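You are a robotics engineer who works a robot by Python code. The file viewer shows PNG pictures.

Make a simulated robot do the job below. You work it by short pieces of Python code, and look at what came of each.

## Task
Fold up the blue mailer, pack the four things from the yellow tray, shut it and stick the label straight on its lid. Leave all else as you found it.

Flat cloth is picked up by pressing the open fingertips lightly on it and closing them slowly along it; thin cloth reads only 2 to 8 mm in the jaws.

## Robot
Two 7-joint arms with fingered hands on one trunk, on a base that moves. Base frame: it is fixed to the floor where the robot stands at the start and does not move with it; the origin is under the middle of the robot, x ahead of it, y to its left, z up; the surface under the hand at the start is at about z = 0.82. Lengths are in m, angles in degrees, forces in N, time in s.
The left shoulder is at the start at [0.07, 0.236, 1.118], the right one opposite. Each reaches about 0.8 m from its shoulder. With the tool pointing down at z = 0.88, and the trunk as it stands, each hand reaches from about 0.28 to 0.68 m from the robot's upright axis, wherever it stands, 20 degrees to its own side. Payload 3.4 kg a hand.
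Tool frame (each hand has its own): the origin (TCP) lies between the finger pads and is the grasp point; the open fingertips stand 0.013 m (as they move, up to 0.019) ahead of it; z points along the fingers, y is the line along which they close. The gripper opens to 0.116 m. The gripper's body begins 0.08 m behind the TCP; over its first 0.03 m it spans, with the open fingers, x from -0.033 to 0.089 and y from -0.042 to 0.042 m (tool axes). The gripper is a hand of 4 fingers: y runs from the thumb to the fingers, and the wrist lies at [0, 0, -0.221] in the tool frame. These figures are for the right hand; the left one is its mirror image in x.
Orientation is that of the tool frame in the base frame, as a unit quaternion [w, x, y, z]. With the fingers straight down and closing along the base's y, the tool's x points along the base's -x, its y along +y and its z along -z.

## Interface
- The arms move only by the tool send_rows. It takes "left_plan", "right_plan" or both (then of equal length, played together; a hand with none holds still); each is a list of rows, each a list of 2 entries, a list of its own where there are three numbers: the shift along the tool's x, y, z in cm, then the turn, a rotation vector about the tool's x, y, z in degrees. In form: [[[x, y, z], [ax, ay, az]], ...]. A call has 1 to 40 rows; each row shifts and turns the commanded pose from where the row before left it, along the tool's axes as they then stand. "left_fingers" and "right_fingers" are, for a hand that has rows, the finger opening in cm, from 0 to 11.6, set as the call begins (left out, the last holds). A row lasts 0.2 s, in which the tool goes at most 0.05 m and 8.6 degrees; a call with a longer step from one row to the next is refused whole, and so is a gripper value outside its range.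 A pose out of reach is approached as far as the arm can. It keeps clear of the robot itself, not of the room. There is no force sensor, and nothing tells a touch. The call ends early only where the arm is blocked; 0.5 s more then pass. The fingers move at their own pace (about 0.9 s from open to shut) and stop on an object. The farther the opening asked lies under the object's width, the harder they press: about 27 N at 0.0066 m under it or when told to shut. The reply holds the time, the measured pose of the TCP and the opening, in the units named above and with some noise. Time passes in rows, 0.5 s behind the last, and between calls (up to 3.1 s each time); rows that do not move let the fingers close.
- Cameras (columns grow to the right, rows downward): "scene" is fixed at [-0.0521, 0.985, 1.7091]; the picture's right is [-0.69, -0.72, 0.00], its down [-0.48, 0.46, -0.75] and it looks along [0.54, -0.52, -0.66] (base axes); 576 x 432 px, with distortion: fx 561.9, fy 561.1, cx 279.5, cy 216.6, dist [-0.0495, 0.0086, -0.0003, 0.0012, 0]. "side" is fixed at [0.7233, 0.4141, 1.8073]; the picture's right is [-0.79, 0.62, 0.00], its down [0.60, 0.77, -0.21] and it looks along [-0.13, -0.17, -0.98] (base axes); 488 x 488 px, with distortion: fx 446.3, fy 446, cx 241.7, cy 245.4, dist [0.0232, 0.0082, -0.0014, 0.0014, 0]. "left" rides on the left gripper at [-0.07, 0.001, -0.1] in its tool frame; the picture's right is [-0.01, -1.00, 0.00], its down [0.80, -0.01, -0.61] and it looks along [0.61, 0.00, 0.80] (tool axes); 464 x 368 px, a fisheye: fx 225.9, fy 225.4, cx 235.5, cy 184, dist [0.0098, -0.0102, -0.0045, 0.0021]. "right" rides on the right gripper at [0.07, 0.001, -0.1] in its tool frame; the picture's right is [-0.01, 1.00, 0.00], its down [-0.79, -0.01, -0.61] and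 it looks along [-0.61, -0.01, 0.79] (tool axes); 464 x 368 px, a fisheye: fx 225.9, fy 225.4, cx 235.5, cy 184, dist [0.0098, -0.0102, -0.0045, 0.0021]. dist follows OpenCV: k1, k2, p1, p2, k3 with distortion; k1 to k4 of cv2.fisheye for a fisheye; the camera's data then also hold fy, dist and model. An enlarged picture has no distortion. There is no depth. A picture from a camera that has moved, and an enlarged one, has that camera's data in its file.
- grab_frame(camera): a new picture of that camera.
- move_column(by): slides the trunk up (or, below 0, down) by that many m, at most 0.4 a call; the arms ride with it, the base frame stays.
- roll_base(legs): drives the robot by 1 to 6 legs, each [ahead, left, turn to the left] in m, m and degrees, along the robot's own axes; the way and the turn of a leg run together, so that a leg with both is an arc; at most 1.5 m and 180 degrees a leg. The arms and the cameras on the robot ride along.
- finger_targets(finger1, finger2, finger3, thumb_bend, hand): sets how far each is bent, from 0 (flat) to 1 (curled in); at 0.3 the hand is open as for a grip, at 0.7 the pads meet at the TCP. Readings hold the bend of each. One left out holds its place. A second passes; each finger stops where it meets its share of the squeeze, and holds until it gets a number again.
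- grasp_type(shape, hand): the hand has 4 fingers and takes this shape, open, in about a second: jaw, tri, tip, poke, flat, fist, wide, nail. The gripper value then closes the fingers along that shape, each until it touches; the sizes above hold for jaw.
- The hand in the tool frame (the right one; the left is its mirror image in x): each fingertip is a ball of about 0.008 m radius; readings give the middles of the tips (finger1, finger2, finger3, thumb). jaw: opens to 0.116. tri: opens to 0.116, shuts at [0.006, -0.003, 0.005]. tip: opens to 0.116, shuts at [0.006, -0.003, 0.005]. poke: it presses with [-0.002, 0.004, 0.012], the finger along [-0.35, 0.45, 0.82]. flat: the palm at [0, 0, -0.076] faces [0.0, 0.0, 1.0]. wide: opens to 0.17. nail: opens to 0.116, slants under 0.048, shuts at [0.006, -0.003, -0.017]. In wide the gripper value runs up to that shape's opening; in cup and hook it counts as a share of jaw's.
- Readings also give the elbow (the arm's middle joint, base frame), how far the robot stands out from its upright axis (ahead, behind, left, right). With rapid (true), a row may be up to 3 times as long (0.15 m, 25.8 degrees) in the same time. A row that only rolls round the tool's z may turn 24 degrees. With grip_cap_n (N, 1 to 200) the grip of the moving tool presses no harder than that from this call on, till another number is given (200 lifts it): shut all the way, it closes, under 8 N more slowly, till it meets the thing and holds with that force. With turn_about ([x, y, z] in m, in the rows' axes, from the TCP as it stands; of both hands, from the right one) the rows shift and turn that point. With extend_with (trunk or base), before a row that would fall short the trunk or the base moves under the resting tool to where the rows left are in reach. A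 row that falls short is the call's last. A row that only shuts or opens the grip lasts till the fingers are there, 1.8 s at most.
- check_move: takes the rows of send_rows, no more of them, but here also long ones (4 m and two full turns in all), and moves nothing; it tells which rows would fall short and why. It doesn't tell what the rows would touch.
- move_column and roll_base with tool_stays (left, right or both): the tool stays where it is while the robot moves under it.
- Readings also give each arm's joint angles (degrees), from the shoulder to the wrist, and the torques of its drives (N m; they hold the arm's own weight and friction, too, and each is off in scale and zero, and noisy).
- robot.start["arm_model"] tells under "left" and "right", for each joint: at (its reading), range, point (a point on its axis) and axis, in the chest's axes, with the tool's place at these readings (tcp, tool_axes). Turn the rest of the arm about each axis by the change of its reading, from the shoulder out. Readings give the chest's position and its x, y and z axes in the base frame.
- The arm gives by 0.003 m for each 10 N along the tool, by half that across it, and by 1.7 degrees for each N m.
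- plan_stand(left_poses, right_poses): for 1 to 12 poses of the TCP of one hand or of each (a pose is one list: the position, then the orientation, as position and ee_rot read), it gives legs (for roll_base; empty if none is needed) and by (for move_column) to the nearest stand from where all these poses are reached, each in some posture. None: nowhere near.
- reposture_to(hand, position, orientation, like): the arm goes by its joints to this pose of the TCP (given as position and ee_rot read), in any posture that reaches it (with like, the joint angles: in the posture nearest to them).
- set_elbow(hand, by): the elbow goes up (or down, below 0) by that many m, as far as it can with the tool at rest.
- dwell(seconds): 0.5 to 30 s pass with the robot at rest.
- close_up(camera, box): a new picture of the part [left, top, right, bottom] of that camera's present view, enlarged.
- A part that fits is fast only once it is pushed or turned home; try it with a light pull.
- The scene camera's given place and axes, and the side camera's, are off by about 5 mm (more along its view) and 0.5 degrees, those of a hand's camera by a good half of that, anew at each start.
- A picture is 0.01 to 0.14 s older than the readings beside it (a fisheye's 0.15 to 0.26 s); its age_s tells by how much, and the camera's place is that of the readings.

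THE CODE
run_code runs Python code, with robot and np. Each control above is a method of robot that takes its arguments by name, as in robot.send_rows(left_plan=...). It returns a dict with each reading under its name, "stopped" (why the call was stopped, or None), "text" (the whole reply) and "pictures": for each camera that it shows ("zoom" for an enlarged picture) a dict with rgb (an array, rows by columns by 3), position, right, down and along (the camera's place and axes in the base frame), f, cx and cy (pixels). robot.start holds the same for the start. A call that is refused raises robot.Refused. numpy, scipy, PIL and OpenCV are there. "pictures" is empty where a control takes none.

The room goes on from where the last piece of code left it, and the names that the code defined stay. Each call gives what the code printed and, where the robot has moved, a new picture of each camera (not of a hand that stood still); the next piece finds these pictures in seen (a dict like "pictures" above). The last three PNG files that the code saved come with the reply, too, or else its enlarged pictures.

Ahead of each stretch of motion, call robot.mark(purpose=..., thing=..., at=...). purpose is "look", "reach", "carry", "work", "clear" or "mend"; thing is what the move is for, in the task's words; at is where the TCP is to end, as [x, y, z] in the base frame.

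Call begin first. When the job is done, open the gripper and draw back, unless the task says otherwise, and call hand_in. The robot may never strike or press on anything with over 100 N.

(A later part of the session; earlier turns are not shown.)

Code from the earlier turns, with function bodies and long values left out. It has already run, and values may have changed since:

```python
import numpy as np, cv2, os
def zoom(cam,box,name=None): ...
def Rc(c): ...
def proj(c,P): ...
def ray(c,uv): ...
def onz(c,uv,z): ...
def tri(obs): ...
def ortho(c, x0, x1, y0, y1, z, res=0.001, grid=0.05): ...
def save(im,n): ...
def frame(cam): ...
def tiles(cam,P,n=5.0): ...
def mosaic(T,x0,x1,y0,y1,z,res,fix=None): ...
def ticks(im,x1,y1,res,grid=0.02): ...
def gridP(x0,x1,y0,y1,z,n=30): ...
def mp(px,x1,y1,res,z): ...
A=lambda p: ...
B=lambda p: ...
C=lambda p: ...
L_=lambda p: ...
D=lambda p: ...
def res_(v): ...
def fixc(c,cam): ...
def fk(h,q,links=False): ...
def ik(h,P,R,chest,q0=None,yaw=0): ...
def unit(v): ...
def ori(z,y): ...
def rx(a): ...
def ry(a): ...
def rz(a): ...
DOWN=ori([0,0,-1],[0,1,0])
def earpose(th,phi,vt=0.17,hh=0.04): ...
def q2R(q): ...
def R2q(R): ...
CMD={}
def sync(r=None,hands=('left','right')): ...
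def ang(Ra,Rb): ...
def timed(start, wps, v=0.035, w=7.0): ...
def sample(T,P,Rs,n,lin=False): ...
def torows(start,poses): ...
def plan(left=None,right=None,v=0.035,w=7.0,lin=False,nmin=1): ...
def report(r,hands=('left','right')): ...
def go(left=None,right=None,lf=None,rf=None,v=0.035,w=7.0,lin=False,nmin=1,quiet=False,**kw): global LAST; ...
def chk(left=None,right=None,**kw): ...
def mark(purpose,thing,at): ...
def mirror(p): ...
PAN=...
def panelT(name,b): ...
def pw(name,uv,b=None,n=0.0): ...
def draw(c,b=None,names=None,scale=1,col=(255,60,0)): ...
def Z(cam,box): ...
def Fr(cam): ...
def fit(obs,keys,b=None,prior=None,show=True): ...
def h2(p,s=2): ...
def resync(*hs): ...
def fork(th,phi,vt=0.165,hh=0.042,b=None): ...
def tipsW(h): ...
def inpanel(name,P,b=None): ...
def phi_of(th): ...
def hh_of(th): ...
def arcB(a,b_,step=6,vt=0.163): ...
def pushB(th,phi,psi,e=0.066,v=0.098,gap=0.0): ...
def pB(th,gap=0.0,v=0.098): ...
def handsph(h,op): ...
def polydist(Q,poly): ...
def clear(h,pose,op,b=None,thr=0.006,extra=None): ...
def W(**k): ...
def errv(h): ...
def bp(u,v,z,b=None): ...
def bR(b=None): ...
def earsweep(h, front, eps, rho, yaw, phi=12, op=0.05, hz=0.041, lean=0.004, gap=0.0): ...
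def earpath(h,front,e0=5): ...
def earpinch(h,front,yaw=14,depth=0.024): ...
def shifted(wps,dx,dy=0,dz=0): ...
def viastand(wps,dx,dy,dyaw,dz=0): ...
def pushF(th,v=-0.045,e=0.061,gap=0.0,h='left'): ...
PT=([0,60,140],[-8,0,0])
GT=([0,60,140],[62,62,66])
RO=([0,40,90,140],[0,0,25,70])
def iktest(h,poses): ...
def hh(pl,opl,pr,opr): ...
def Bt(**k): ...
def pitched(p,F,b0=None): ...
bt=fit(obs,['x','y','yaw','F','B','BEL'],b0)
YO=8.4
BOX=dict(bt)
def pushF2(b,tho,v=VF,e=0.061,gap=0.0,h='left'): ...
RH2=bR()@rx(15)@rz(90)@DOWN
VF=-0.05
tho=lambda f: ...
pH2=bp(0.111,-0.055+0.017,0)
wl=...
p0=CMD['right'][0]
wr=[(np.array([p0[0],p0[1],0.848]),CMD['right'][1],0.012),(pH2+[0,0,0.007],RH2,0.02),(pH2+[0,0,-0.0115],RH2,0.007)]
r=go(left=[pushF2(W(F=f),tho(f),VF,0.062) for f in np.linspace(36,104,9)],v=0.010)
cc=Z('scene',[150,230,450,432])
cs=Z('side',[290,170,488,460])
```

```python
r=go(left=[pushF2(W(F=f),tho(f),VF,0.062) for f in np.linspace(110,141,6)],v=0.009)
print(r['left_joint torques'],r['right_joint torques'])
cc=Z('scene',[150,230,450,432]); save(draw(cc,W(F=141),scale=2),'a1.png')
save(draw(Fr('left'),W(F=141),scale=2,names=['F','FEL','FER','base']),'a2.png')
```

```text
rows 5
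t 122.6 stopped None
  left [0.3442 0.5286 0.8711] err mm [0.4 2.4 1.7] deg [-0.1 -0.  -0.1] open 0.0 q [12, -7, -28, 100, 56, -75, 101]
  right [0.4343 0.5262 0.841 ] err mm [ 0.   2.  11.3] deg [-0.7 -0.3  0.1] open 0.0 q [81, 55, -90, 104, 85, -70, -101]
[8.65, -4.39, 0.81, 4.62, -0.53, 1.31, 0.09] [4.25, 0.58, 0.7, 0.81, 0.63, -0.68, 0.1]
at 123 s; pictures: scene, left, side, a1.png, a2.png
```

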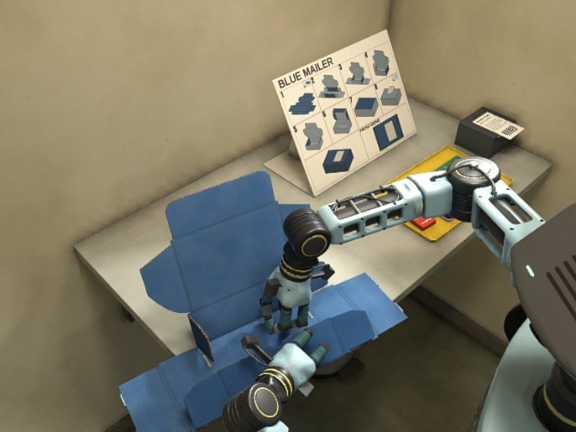

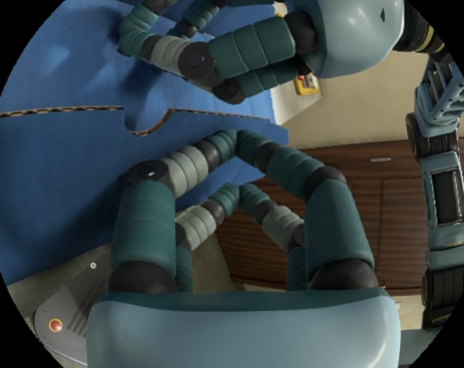

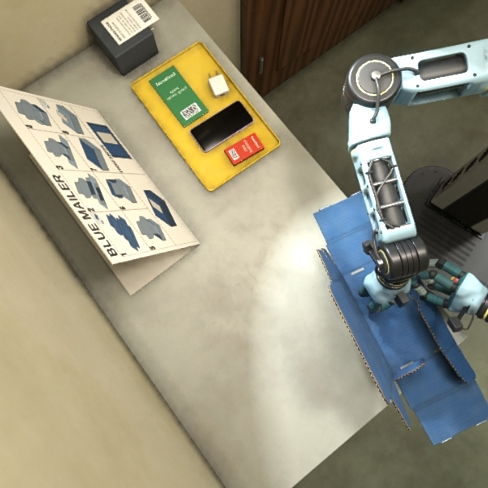

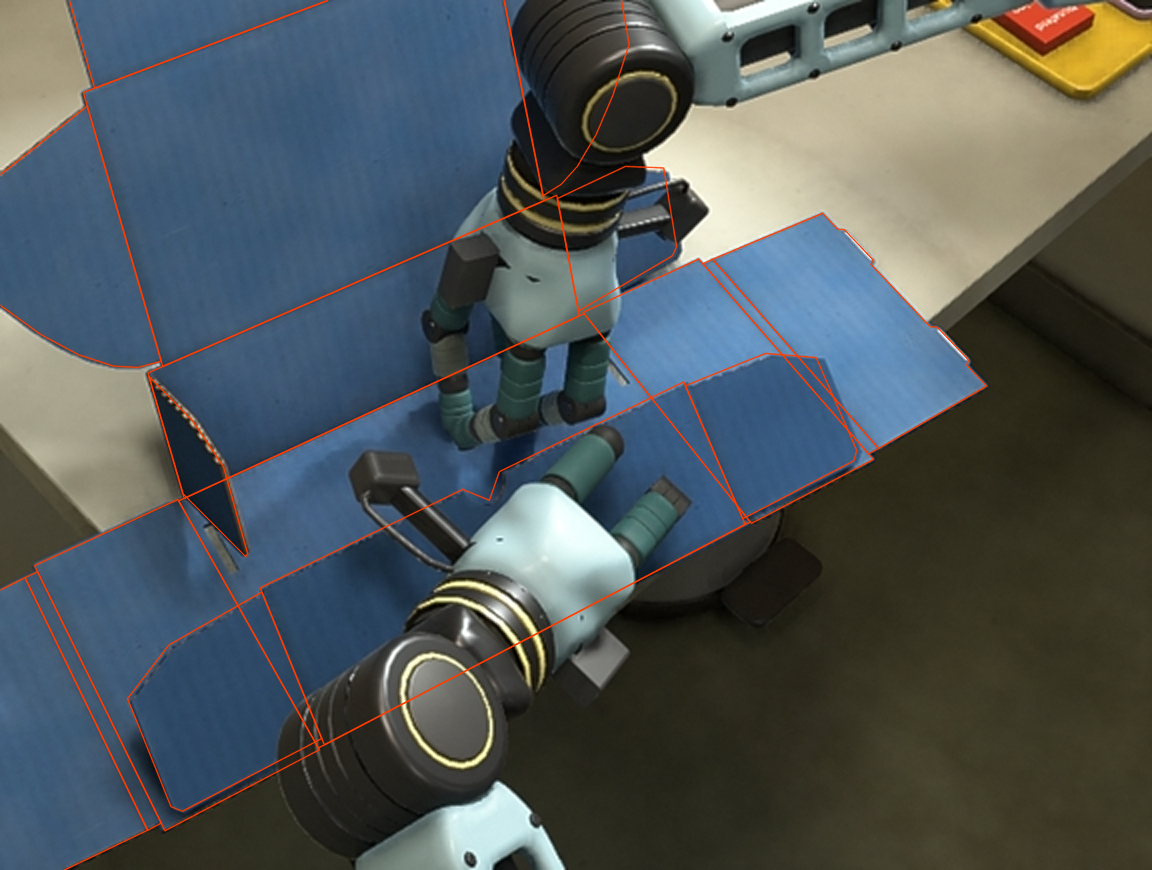

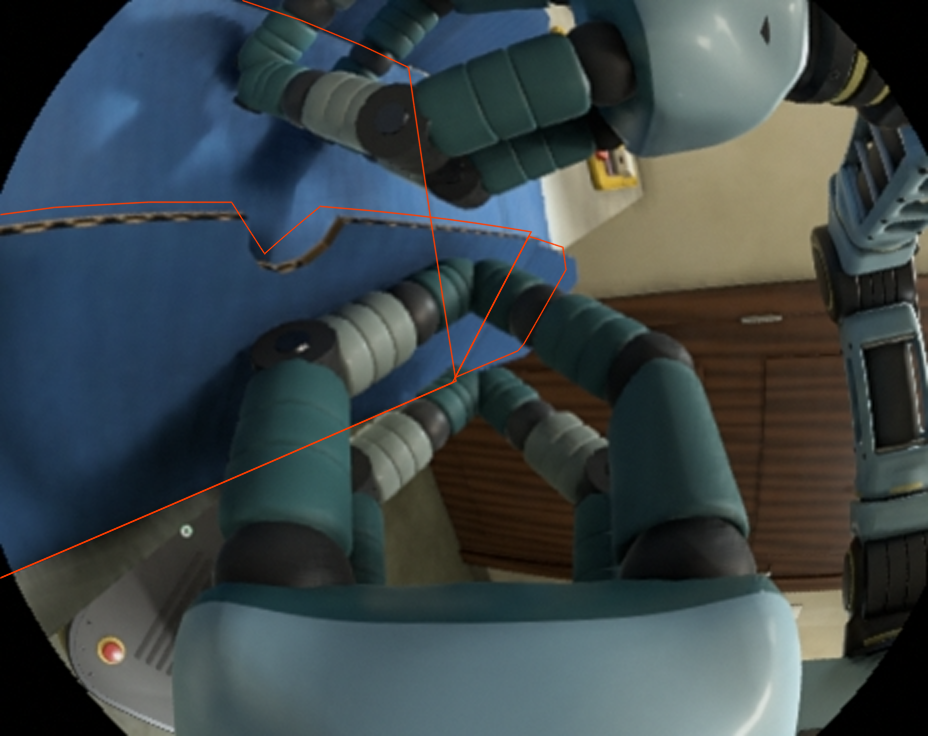

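```python
r=go(left=[pushF2(W(F=145.5),140,VF,0.062)],v=0.003)
print(r['left_joint torques'])
r=robot.dwell(seconds=20); LAST=r; print(errv('left'),r['left_joint torques'])
cc=Z('scene',[150,230,450,432]); save(draw(cc,W(F=143),scale=2),'a1.png')
for e in (-8,25,65,105,145):
    p=earsweep('left',True,e,0.055,20); print(e,np.round(p[0],3),clear('left',p,0.05,W(F=88,FEL=e)))
iktest('left',[earsweep('left',True,e,0.055,y) for e,y in((-8,20),(45,15),(100,10),(140,10))])
```

```text
rows 2
t 123.4 stopped None
  left [0.3456 0.5281 0.8694] err mm [-1.6  2.7  3.1] deg [ 0.  -0.3  0. ] open 0.0 q [12, -8, -28, 99, 56, -75, 102]
  right [0.4341 0.5263 0.8411] err mm [-0.2  2.1 11.4] deg [-0.7 -0.4  0. ] open 0.0 q [81, 55, -90, 104, 85, -70, -101]
[8.85, -4.34, 1.35, 3.38, -1.02, 1.86, 0.09]
[-1.2126  2.5891  3.0854] [8.37, -3.84, 1.17, 3.89, -0.88, 1.67, 0.03]
-8 [0.319 0.756 0.864] ['FEL/f1mid -0']
25 [0.35  0.749 0.864] ['FEL/f1tip -1']
65 [0.375 0.72  0.864] ['FEL/f1tip -3']
105 [0.376 0.682 0.864] ['F/thtip -2', 'FEL/f1tip -4']
145 [0.352 0.653 0.864] ['FEL/f1tip -3']
[0.319 0.756 0.864] [ 23.  27. -22.  83. 110. -85.   7.] 0.0 elbow [-0.01  0.95  0.9 ] wrist [0.29 0.97 0.91]
[0.366 0.74  0.864] [ 40.  23. -37.  63. 117. -86.  -1.] 0.0 elbow [0.05 0.95 0.94] wrist [0.36 0.96 0.91]
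[0.378 0.693 0.864] [ 46.  16. -43.  55. 117. -87.  -3.] 0.0 elbow [0.09 0.92 0.95] wrist [0.39 0.91 0.91]
[0.357 0.661 0.864] [ 40.  18. -43.  66. 115. -82.   2.] 0.0 elbow [0.07 0.92 0.93] wrist [0.37 0.88 0.91]
at 143 s; pictures: scene, side, a1.png
```

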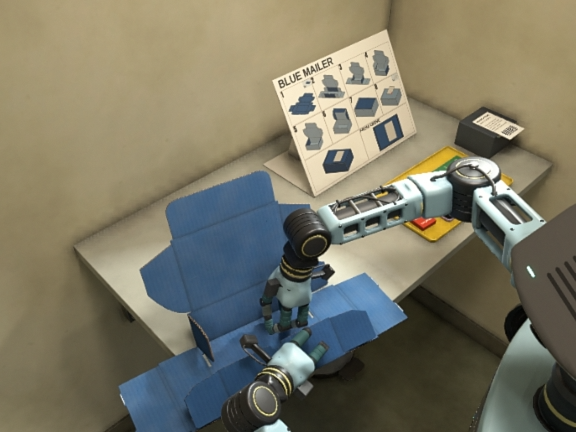

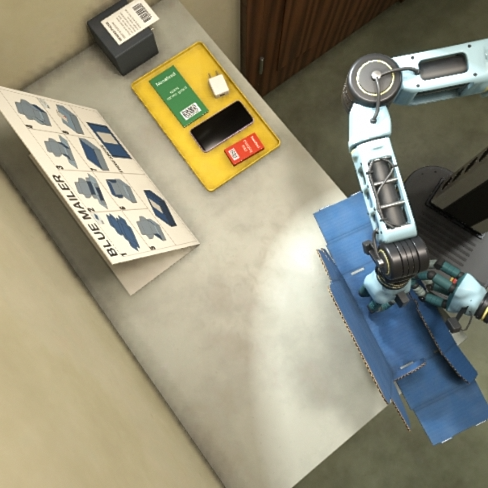

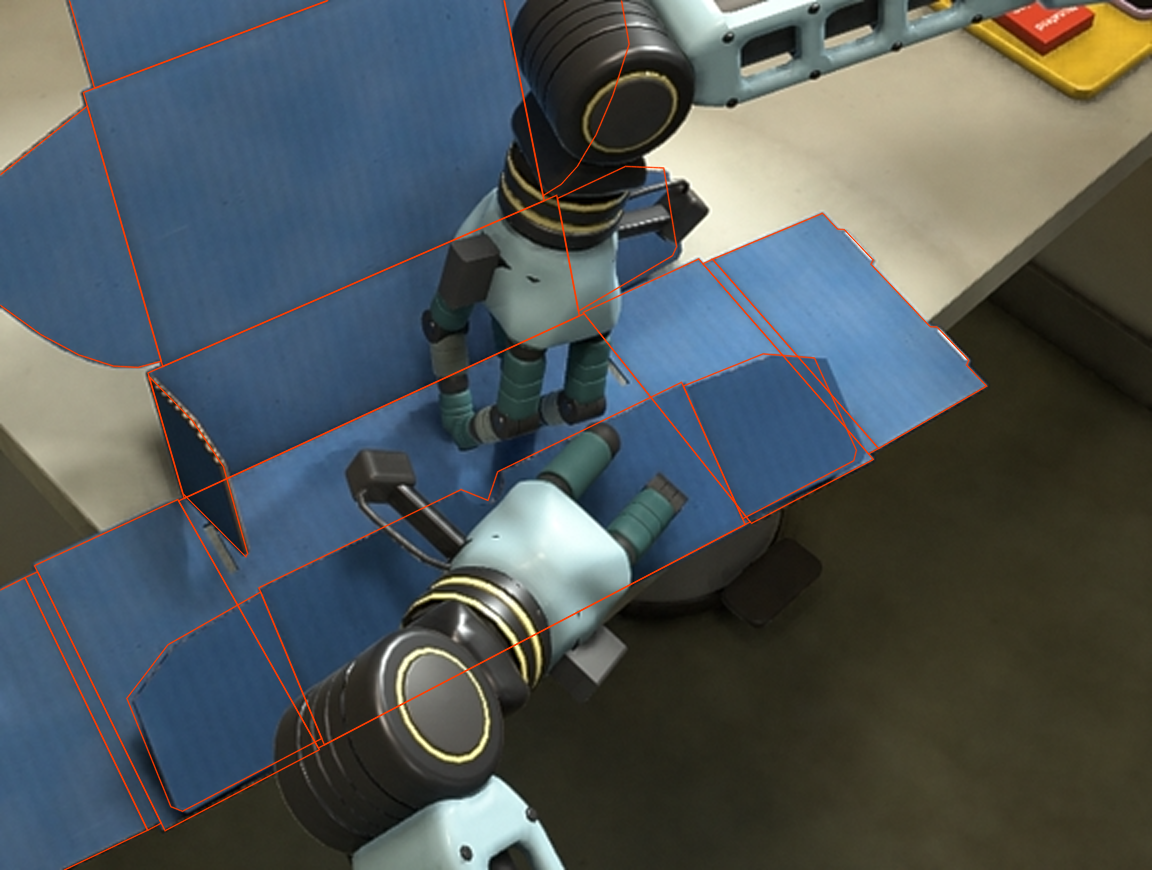

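```python
ps,Rs=earsweep('left',True,-6,0.058,14,gap=0.016)
a=[pushF2(W(F=f),tho(f),VF,0.062)+(0.014,) for f in (128,110,92)]
pa,Ra=pushF2(W(F=74),85,-0.03,0.062)
wl1=a+[(pa,Ra,0.02)]
wl2=[(bp(-0.068,0.07,0.048),bR()@ori([np.sin(0.6),-np.cos(0.6),-0.15],[np.cos(0.6),np.sin(0.6),0])),(ps+bR()@np.array([-0.004,-0.005,0.002]),Rs),(ps,Rs,0.01)]
PS,_,n=plan(left=wl1+wl2)
print([(i,clear('left',p,0 if i<8 else 0.05,W(F=80,FEL=-6))) for i,p in enumerate(PS['left']) if i>5])
mark('clear','blue mailer front wall',pa)
r=go(left=wl1,quiet=True)
mark('reach','blue mailer front left ear',ps)
r=go(left=wl2,lf=5.0)
cc=Z('scene',[110,200,430,432]); save(draw(cc,W(F=85),scale=2),'a1.png')
cs=Z('side',[290,170,488,460]); save(draw(cs,W(F=85),scale=2),'a2.png')
```

```text
[(6, ['F/f1tip 5']), (7, []), (8, ['F/f1tip 1']), (9, []), (10, []), (11, []), (12, []), (13, []), (14, [])]
rows 8
t 148.1 stopped None
  left [0.3082 0.7651 0.8654] err mm [2.2 0.7 1.9] deg [-0.3 -0.1  0.1] open 0.0499 q [25, 26, -21, 80, 110, -93, 6]
  right [0.4344 0.5264 0.8409] err mm [ 0.1  2.2 11.2] deg [-1.  -0.2 -0.1] open 0.0 q [81, 55, -90, 104, 85, -70, -101]
at 148 s; pictures: scene, left, side, a1.png, a2.png
```

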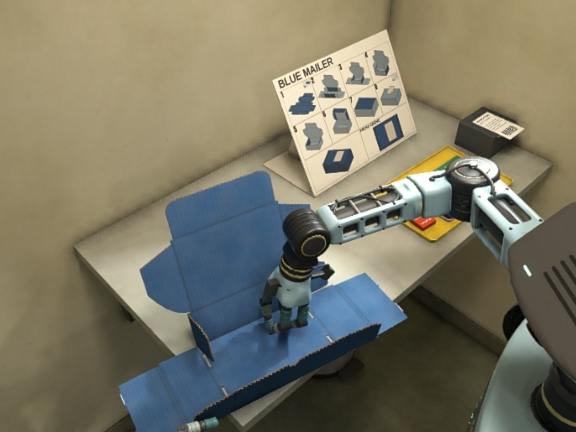

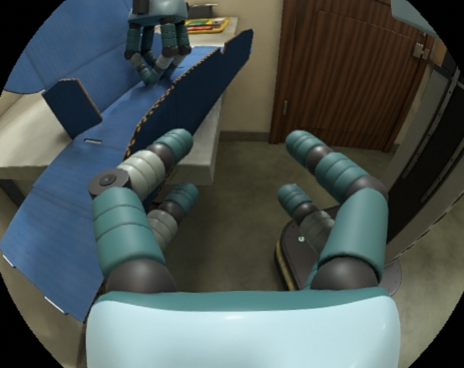

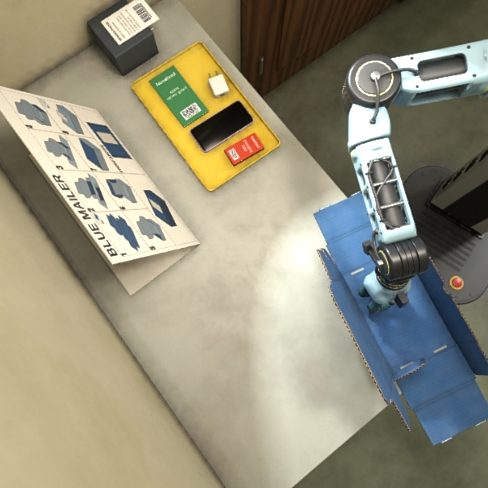

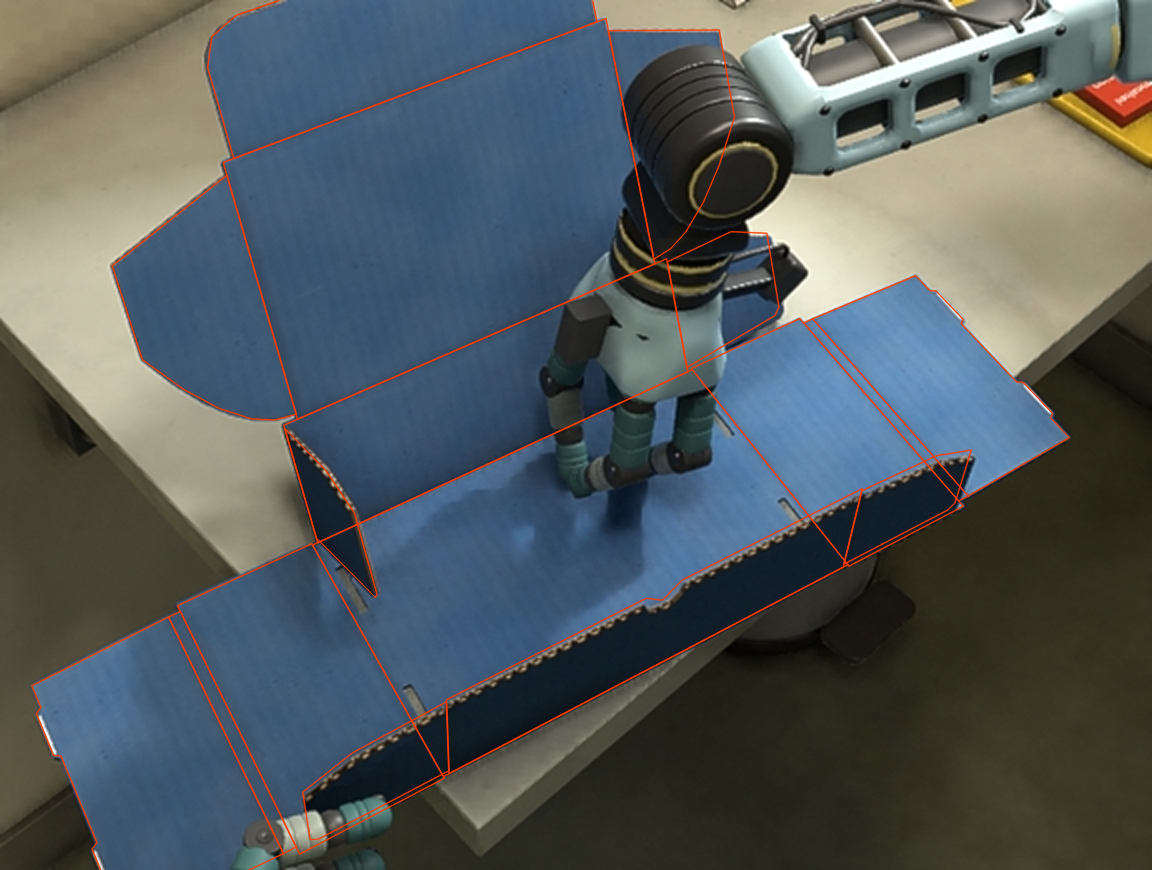

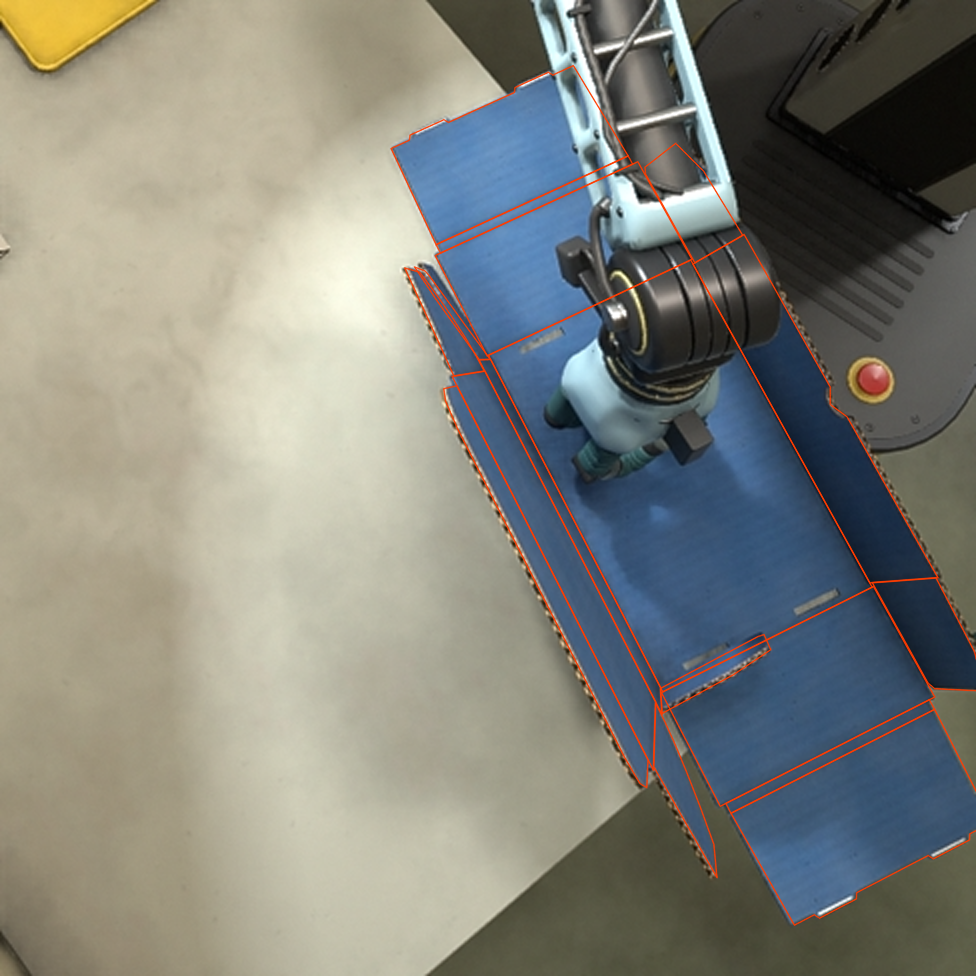

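```python
BOX.update(F=84,FEL=-4,FER=-4)
resync('left')
E=(5,25,45,65,85,105,125,145)
wl=[earsweep('left',True,e,np.interp(e,[0,45,90,120,145],[0.056,0.052,0.046,0.043,0.044]),np.interp(e,[0,90,145],[14,4,0]),lean=0.003) for e in E]+[earpinch('left',True,0,0.027)]
for e,p in zip(E+(150,),wl): print(e,np.round(inpanel('base',[p[0]])[0],3),clear('left',p,0.05,W(F=86,FEL=e)))
rr=chk(left=wl,v=0.016)
if 'every row' in rr['text']:
    mark('work','blue mailer front left ear',wl[-1][0])
    r=go(left=wl,v=0.016)
    r=go(left=[CMD['left']],lf=0.3,nmin=3,grip_cap_n=12)
    r=robot.dwell(seconds=2); LAST=r; print(r['left_opening'],r['left_fingertips'])
    cc=Z('scene',[150,300,330,432]); save(draw(cc,W(F=90,FEL=172),scale=2),'a1.png')
```

```text
5 [-0.04   0.168  0.042] ['FEL/f1mid -3']
25 [-0.022  0.166  0.042] ['FEL/f1tip -3']
45 [-0.006  0.158  0.042] ['FEL/f1tip -4']
65 [0.005 0.145 0.042] ['FEL/f1tip -4']
85 [0.009 0.13  0.042] ['FEL/f1tip -4']
105 [0.009 0.116 0.042] ['FEL/f1tip -3']
125 [0.004 0.102 0.042] ['FEL/f1tip -3']
145 [-0.003  0.089  0.042] ['FEL/f1tip -1']
150 [0.001 0.088 0.041] ['FEL/f1tip 6']
9 every row is in reach
left fingertips at the last pose, as now bent (base frame): [[0.385, 0.656, 0.88], [0.387, 0.664, 0.842], [0.323, 0.68, 0.843], [0.321, 0.671, 0.879]]
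rows 9
t 150.5 stopped None
  left [0.3539 0.6716 0.8608] err mm [-1.7 -0.4 -1.7] deg [-0.2 -0.1  0.2] open 0.0502 q [43, 7, -31, 53, 104, -100, -3]
  right [0.4345 0.5264 0.8409] err mm [ 0.2  2.2 11.2] deg [-0.8 -0.1 -0.1] open 0.0 q [81, 55, -90, 104, 85, -70, -101]
rows 3
t 152.7 stopped None
  left [0.3545 0.6703 0.8627] err mm [-1.1 -1.7  0.2] deg [-0.2 -0.1  0.2] open 0.0238 q [43, 7, -31, 53, 104, -100, -3]
  right [0.4344 0.5264 0.841 ] err mm [ 0.1  2.2 11.3] deg [-0.9 -0.2 -0. ] open 0.0 q [81, 55, -90, 104, 85, -70, -101]
0.0122 [[-0.0189, 0.0146, 0.0015], [0.0194, 0.0159, 0.0019], [0.0194, -0.0023, 0.0019], [-0.019, -0.0049, 0.0012]]
at 155 s; pictures: scene, left, side, a1.png
```

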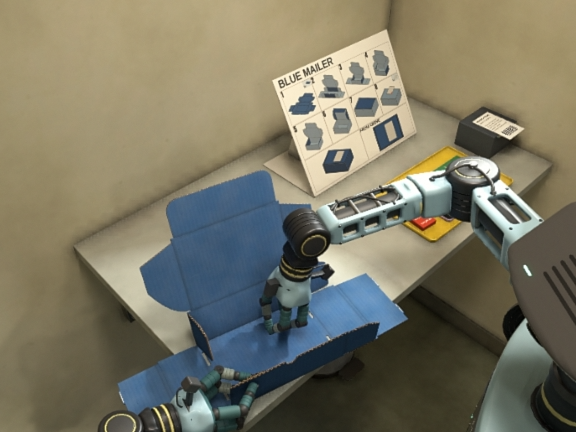

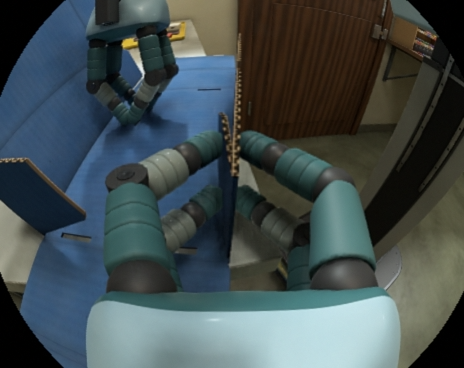

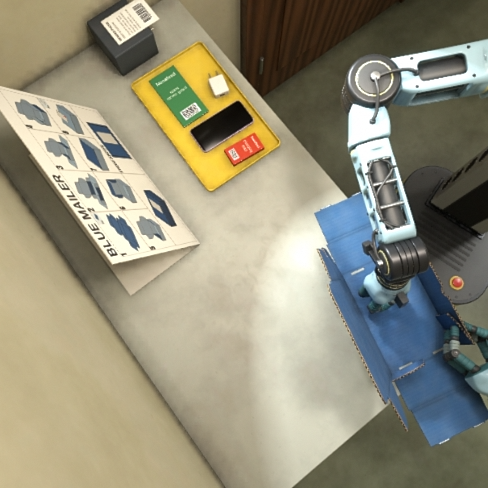

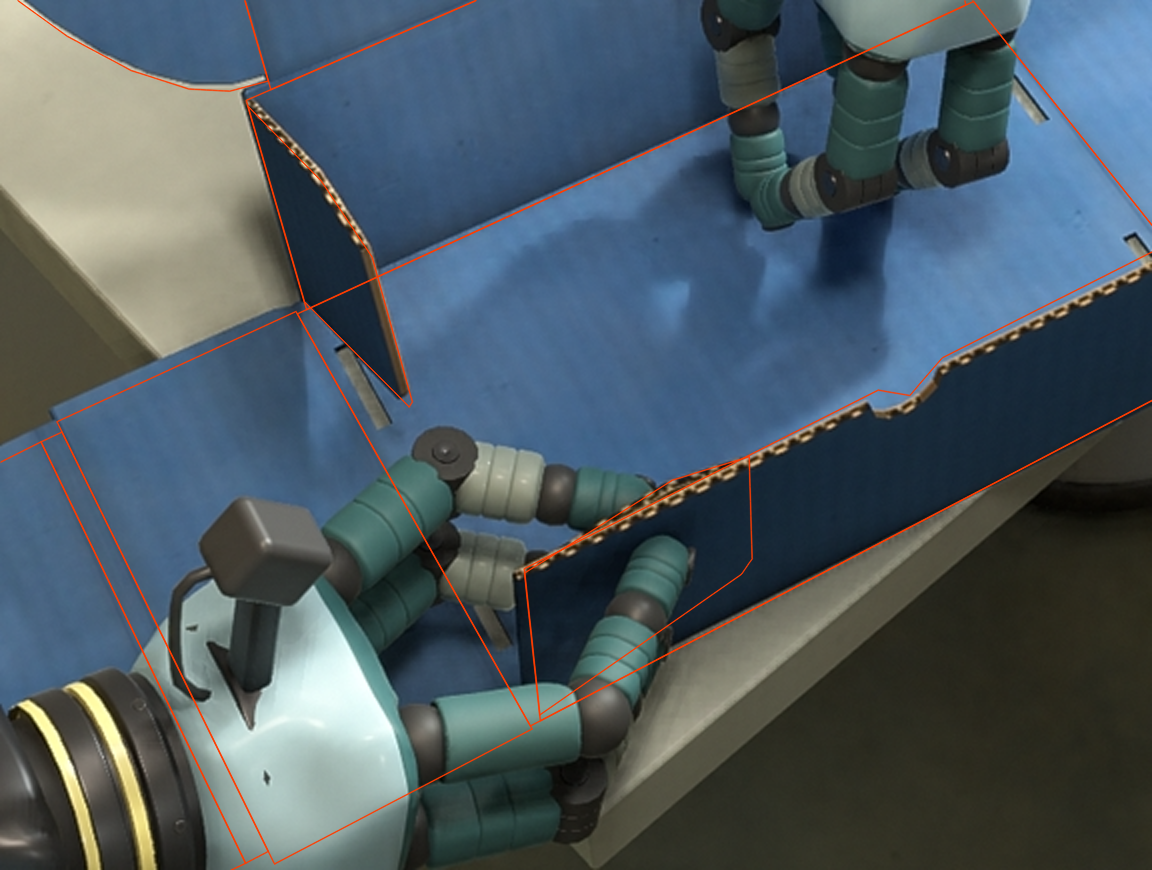

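```python
p0,R0=CMD['left']
pw1=p0+bR()@np.array([0.004,0.075,0.035])
mark('clear','blue mailer front left ear',pw1)
r=go(left=[(p0+bR()@np.array([0,0.003,0.0]),R0,0.002),(p0+bR()@np.array([0.002,0.04,0.008]),R0,0.02),(pw1,R0,0.022)],lf=5.0,grip_cap_n=200)
cs=Z('side',[290,170,488,460]); cc=Z('scene',[110,200,430,432]); c1=Fr('left')
bb=W(F=84,FEL=95)
save(draw(cs,bb,scale=2),'a1.png'); save(draw(cc,bb,scale=2),'a2.png'); save(draw(c1,bb,scale=2),'a3.png')
```

```text
rows 6
t 156.5 stopped None
  left [0.3759 0.7437 0.8967] err mm [-0.5 -0.4 -0.8] deg [-0.3 -0.1  0.2] open 0.0507 q [54, 9, -29, 38, 105, -109, -7]
  right [0.4348 0.5265 0.8409] err mm [ 0.5  2.3 11.2] deg [-0.9 -0.2 -0. ] open 0.0 q [81, 55, -90, 105, 85, -70, -101]
at 156 s; pictures: scene, left, side, a1.png, a2.png, a3.png
```

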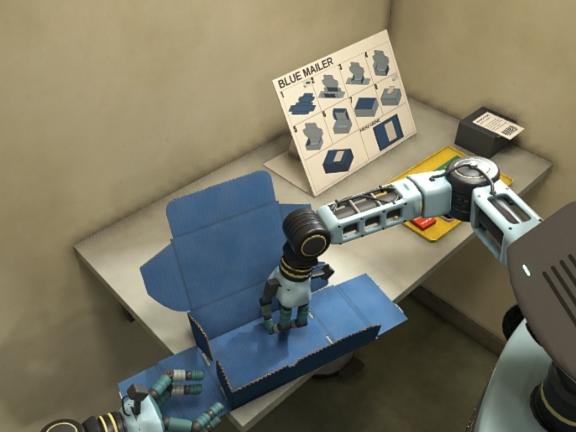

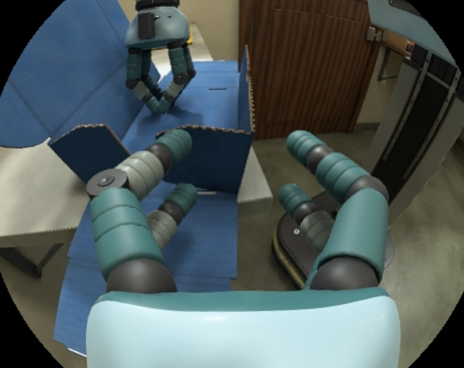

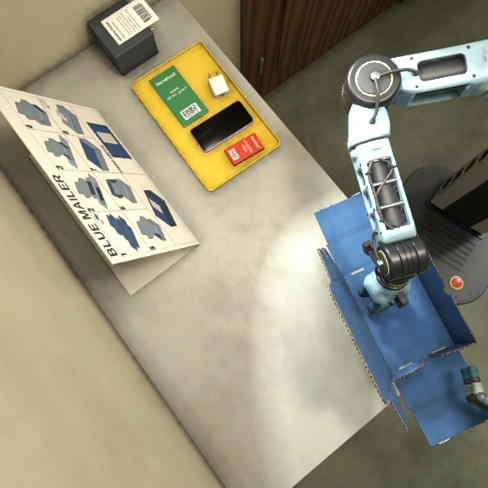

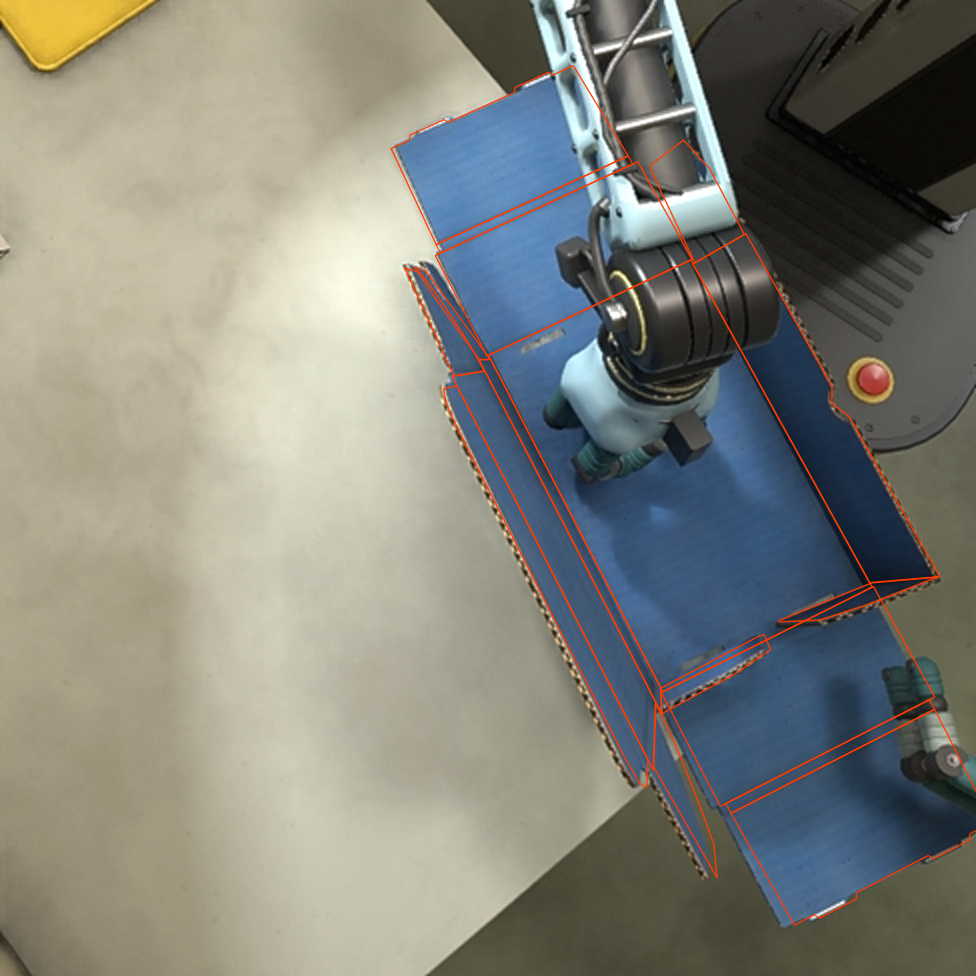

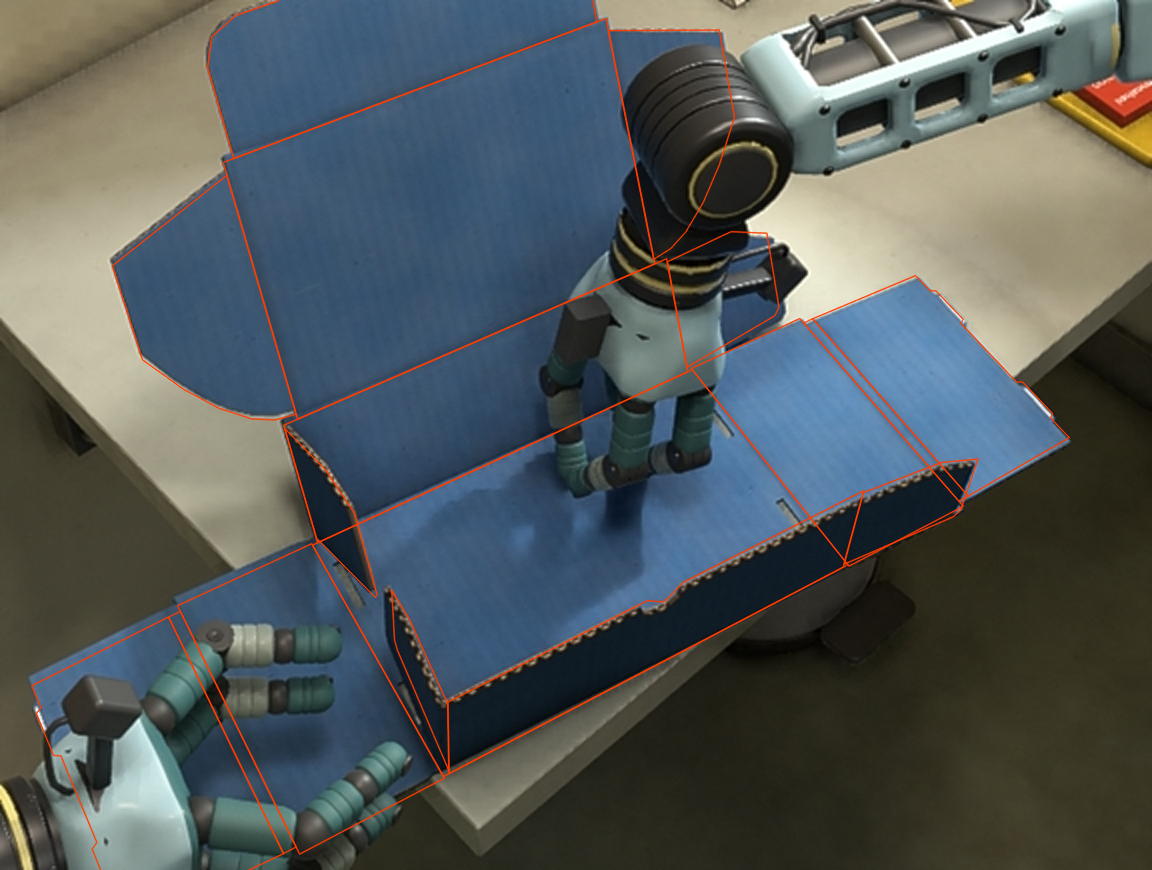

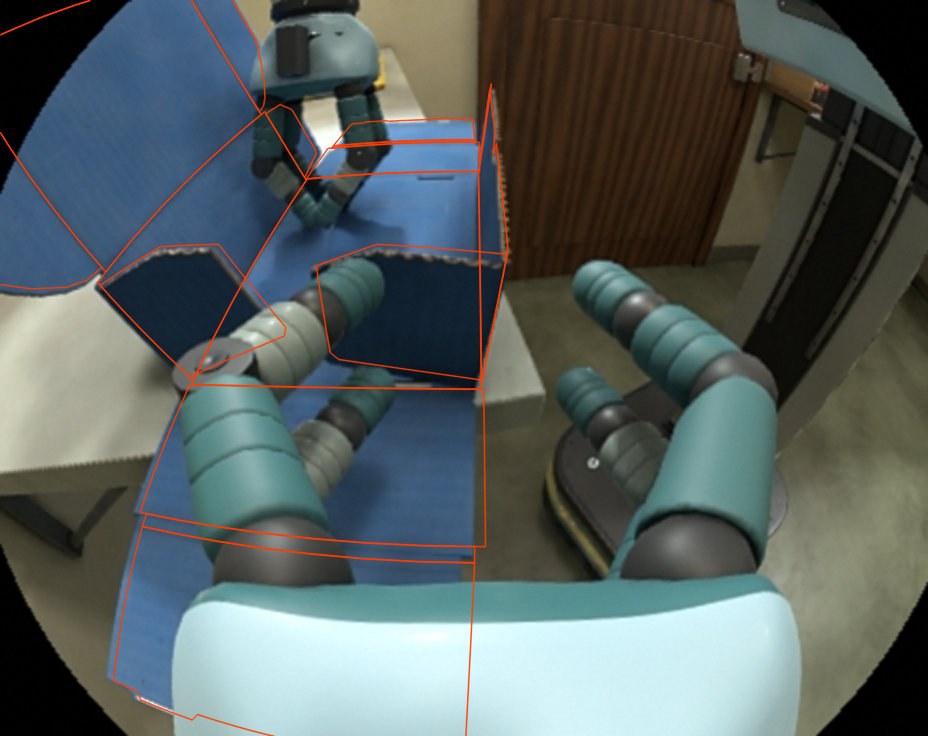

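```python
import inspect
BOX['FEL']=95
print(BOX)
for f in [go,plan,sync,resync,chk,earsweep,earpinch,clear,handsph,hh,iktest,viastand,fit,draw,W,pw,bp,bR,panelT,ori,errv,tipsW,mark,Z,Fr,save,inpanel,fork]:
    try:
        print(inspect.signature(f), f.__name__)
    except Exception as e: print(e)
print(PAN)
print({k:(v if k not in('pictures','text') else None) for k,v in LAST.items()})
```

```text
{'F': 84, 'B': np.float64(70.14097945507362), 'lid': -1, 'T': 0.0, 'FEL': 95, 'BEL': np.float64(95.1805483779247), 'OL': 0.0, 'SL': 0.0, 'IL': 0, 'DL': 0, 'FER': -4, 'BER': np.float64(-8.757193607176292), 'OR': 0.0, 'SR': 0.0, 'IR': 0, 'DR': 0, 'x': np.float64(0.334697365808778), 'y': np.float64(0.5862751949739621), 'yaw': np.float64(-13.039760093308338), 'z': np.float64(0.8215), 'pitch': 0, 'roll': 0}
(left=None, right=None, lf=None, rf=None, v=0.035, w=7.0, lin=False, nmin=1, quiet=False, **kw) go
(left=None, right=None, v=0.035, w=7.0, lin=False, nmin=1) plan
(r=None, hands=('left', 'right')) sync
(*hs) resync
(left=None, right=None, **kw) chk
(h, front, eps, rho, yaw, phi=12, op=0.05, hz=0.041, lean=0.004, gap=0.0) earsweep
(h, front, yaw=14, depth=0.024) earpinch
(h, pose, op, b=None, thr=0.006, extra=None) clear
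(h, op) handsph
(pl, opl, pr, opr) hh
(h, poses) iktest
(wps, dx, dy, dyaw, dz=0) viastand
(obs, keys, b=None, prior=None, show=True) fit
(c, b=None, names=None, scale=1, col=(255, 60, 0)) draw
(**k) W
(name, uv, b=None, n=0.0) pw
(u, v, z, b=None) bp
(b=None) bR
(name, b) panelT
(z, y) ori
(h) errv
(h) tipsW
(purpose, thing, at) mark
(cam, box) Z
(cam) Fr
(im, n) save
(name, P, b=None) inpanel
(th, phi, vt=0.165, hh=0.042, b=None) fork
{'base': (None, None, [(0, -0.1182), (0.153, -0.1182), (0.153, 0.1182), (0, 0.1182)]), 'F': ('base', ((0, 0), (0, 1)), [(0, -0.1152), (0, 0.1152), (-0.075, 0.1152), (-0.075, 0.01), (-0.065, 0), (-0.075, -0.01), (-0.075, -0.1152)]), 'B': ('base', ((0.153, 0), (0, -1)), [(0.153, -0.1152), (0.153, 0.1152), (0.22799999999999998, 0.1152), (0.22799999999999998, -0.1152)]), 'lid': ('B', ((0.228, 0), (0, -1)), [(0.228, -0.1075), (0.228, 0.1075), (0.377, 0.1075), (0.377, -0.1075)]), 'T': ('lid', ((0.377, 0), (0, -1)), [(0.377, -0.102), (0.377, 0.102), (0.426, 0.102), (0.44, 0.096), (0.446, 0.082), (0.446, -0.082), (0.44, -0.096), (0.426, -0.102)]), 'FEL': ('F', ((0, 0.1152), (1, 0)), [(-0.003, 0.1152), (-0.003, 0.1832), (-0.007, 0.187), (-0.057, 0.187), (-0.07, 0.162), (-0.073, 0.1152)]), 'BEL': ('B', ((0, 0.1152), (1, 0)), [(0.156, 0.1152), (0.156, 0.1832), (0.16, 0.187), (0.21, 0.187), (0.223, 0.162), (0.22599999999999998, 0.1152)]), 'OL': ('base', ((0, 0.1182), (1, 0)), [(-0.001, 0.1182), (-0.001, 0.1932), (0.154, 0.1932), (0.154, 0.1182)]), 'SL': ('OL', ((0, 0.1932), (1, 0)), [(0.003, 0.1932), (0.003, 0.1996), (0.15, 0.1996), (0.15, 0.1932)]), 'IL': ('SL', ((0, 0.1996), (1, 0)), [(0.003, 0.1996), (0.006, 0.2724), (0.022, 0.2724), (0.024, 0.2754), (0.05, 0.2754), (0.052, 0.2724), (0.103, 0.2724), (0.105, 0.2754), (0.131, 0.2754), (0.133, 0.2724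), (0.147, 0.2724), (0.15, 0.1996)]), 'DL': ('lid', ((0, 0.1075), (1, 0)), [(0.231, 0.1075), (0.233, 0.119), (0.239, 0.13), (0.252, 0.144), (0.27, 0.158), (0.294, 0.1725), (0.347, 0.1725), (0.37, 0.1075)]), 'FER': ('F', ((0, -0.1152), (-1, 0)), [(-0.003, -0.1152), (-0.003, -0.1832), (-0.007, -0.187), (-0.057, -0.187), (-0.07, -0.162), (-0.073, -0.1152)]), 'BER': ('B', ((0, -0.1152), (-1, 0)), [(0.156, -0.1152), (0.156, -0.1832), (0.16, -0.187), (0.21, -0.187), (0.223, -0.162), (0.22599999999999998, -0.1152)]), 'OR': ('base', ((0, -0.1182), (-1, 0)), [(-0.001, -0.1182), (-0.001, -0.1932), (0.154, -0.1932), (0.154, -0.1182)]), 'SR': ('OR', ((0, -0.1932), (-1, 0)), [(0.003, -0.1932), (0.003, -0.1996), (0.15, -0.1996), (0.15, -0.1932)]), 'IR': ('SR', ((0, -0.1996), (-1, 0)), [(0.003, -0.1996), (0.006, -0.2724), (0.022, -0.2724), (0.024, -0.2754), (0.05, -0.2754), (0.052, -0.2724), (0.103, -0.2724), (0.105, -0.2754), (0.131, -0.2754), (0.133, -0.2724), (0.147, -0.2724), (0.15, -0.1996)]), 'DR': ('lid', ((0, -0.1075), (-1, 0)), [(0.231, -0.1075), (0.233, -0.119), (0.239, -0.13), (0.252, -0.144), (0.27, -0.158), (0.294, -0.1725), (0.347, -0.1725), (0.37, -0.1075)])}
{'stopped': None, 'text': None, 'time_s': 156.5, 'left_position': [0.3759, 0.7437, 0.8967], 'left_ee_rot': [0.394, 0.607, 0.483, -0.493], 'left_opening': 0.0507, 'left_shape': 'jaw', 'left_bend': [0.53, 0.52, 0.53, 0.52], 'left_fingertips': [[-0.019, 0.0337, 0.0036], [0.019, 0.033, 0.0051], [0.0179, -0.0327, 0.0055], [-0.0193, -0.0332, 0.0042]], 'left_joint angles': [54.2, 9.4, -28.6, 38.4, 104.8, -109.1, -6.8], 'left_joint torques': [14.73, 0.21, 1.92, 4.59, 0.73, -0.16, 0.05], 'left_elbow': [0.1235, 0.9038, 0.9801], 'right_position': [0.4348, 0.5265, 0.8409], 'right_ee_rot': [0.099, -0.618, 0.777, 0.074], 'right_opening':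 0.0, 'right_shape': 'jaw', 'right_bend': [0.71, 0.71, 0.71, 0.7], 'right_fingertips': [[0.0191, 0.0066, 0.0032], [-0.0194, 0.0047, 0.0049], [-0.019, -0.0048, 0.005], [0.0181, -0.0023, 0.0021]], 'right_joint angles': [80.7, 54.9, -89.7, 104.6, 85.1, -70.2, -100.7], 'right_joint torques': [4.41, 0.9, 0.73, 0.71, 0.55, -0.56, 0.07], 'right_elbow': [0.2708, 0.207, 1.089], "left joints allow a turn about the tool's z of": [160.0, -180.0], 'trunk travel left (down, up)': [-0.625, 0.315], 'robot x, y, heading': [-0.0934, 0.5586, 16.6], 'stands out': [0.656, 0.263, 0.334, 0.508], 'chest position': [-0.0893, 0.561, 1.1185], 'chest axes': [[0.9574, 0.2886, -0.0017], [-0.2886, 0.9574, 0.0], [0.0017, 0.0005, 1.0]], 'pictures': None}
at 156 s; pictures: none, as the robot has not moved
```

```python
cs=Fr('side'); cc=Fr('scene')
save(draw(cs,scale=2),'a.png'); save(draw(cc,scale=2),'b.png')
```

```text
at 156 s; pictures: a.png, b.png
```

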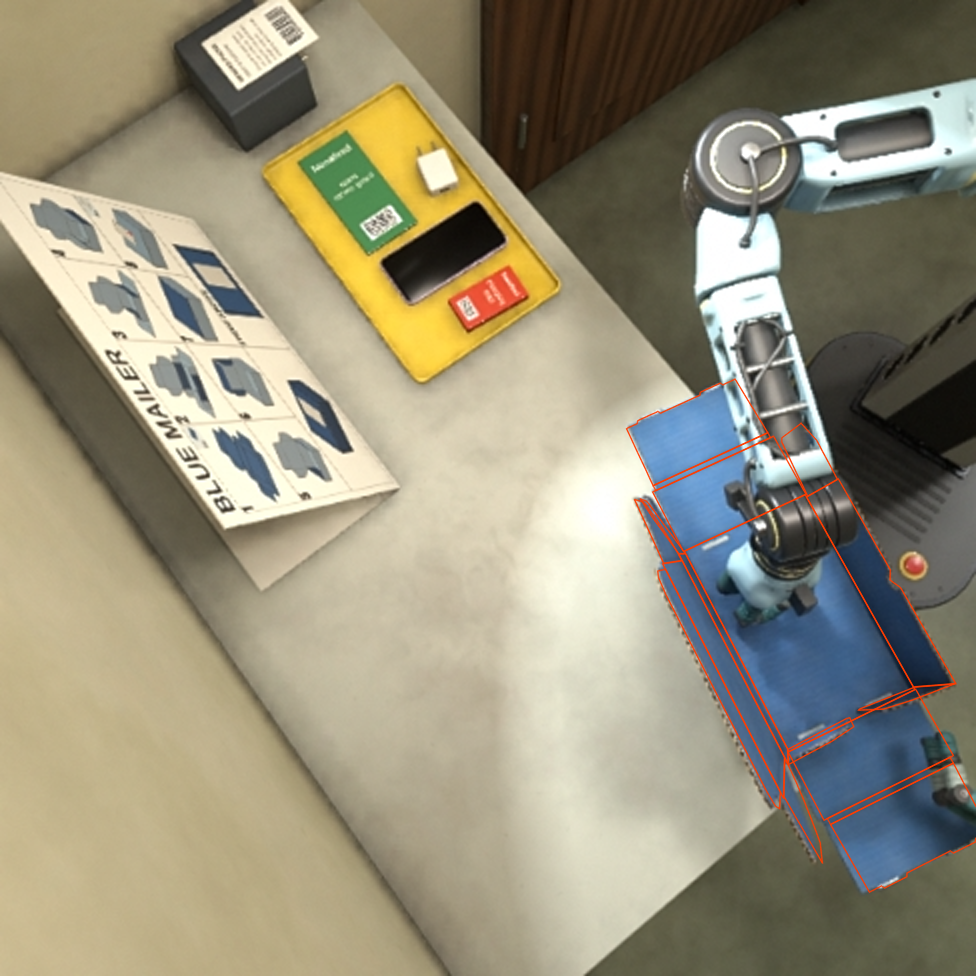

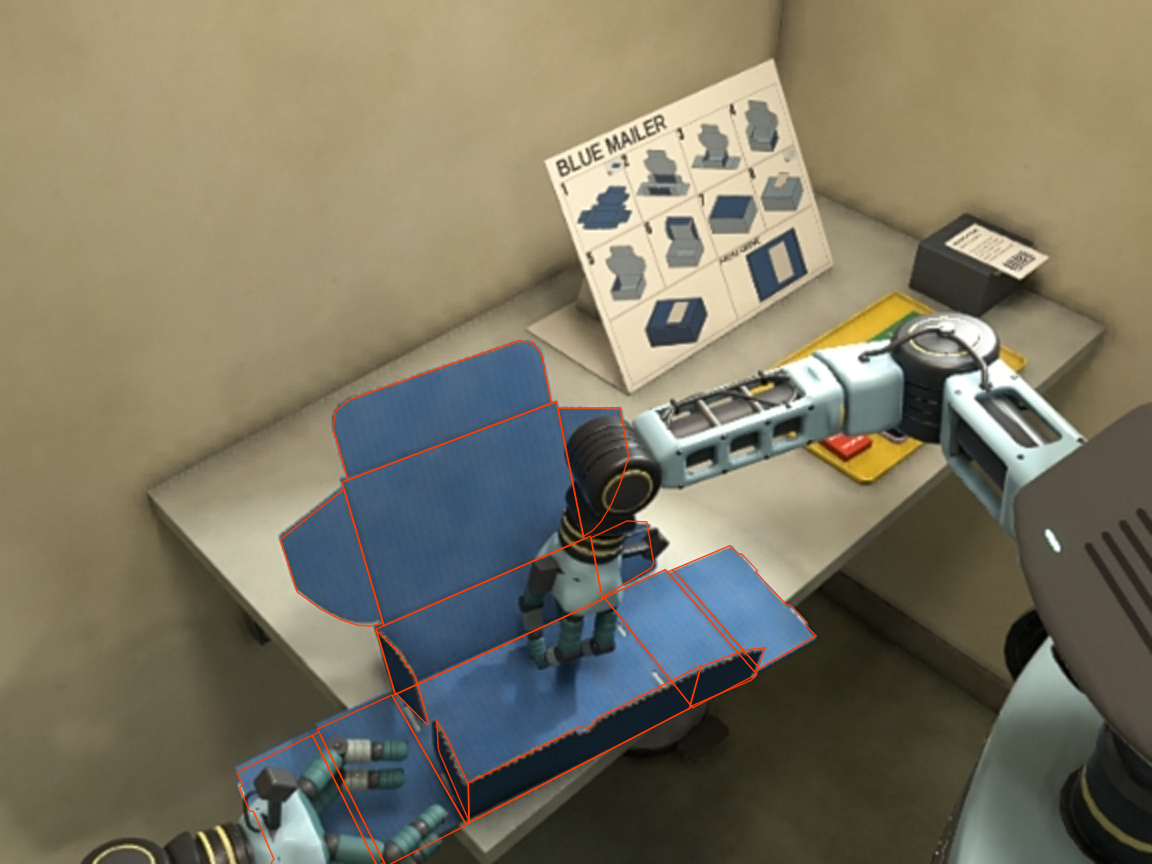

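```python
z1=Z('side',[300,180,420,300]); z2=Z('side',[368,330,488,450]); z3=Z('scene',[100,290,260,410])
print(z1['rgb'].shape,z2['rgb'].shape,z3['rgb'].shape)
b=W(yaw=-13.7,x=0.336,y=0.586)
save(draw(z1,b,scale=2),'a.png'); save(draw(z2,b,scale=2),'b.png'); save(draw(z3,b,scale=2),'c.png')
```

```text
(488, 488, 3) (488, 488, 3) (435, 576, 3)
at 156 s; pictures: a.png, b.png, c.png
```

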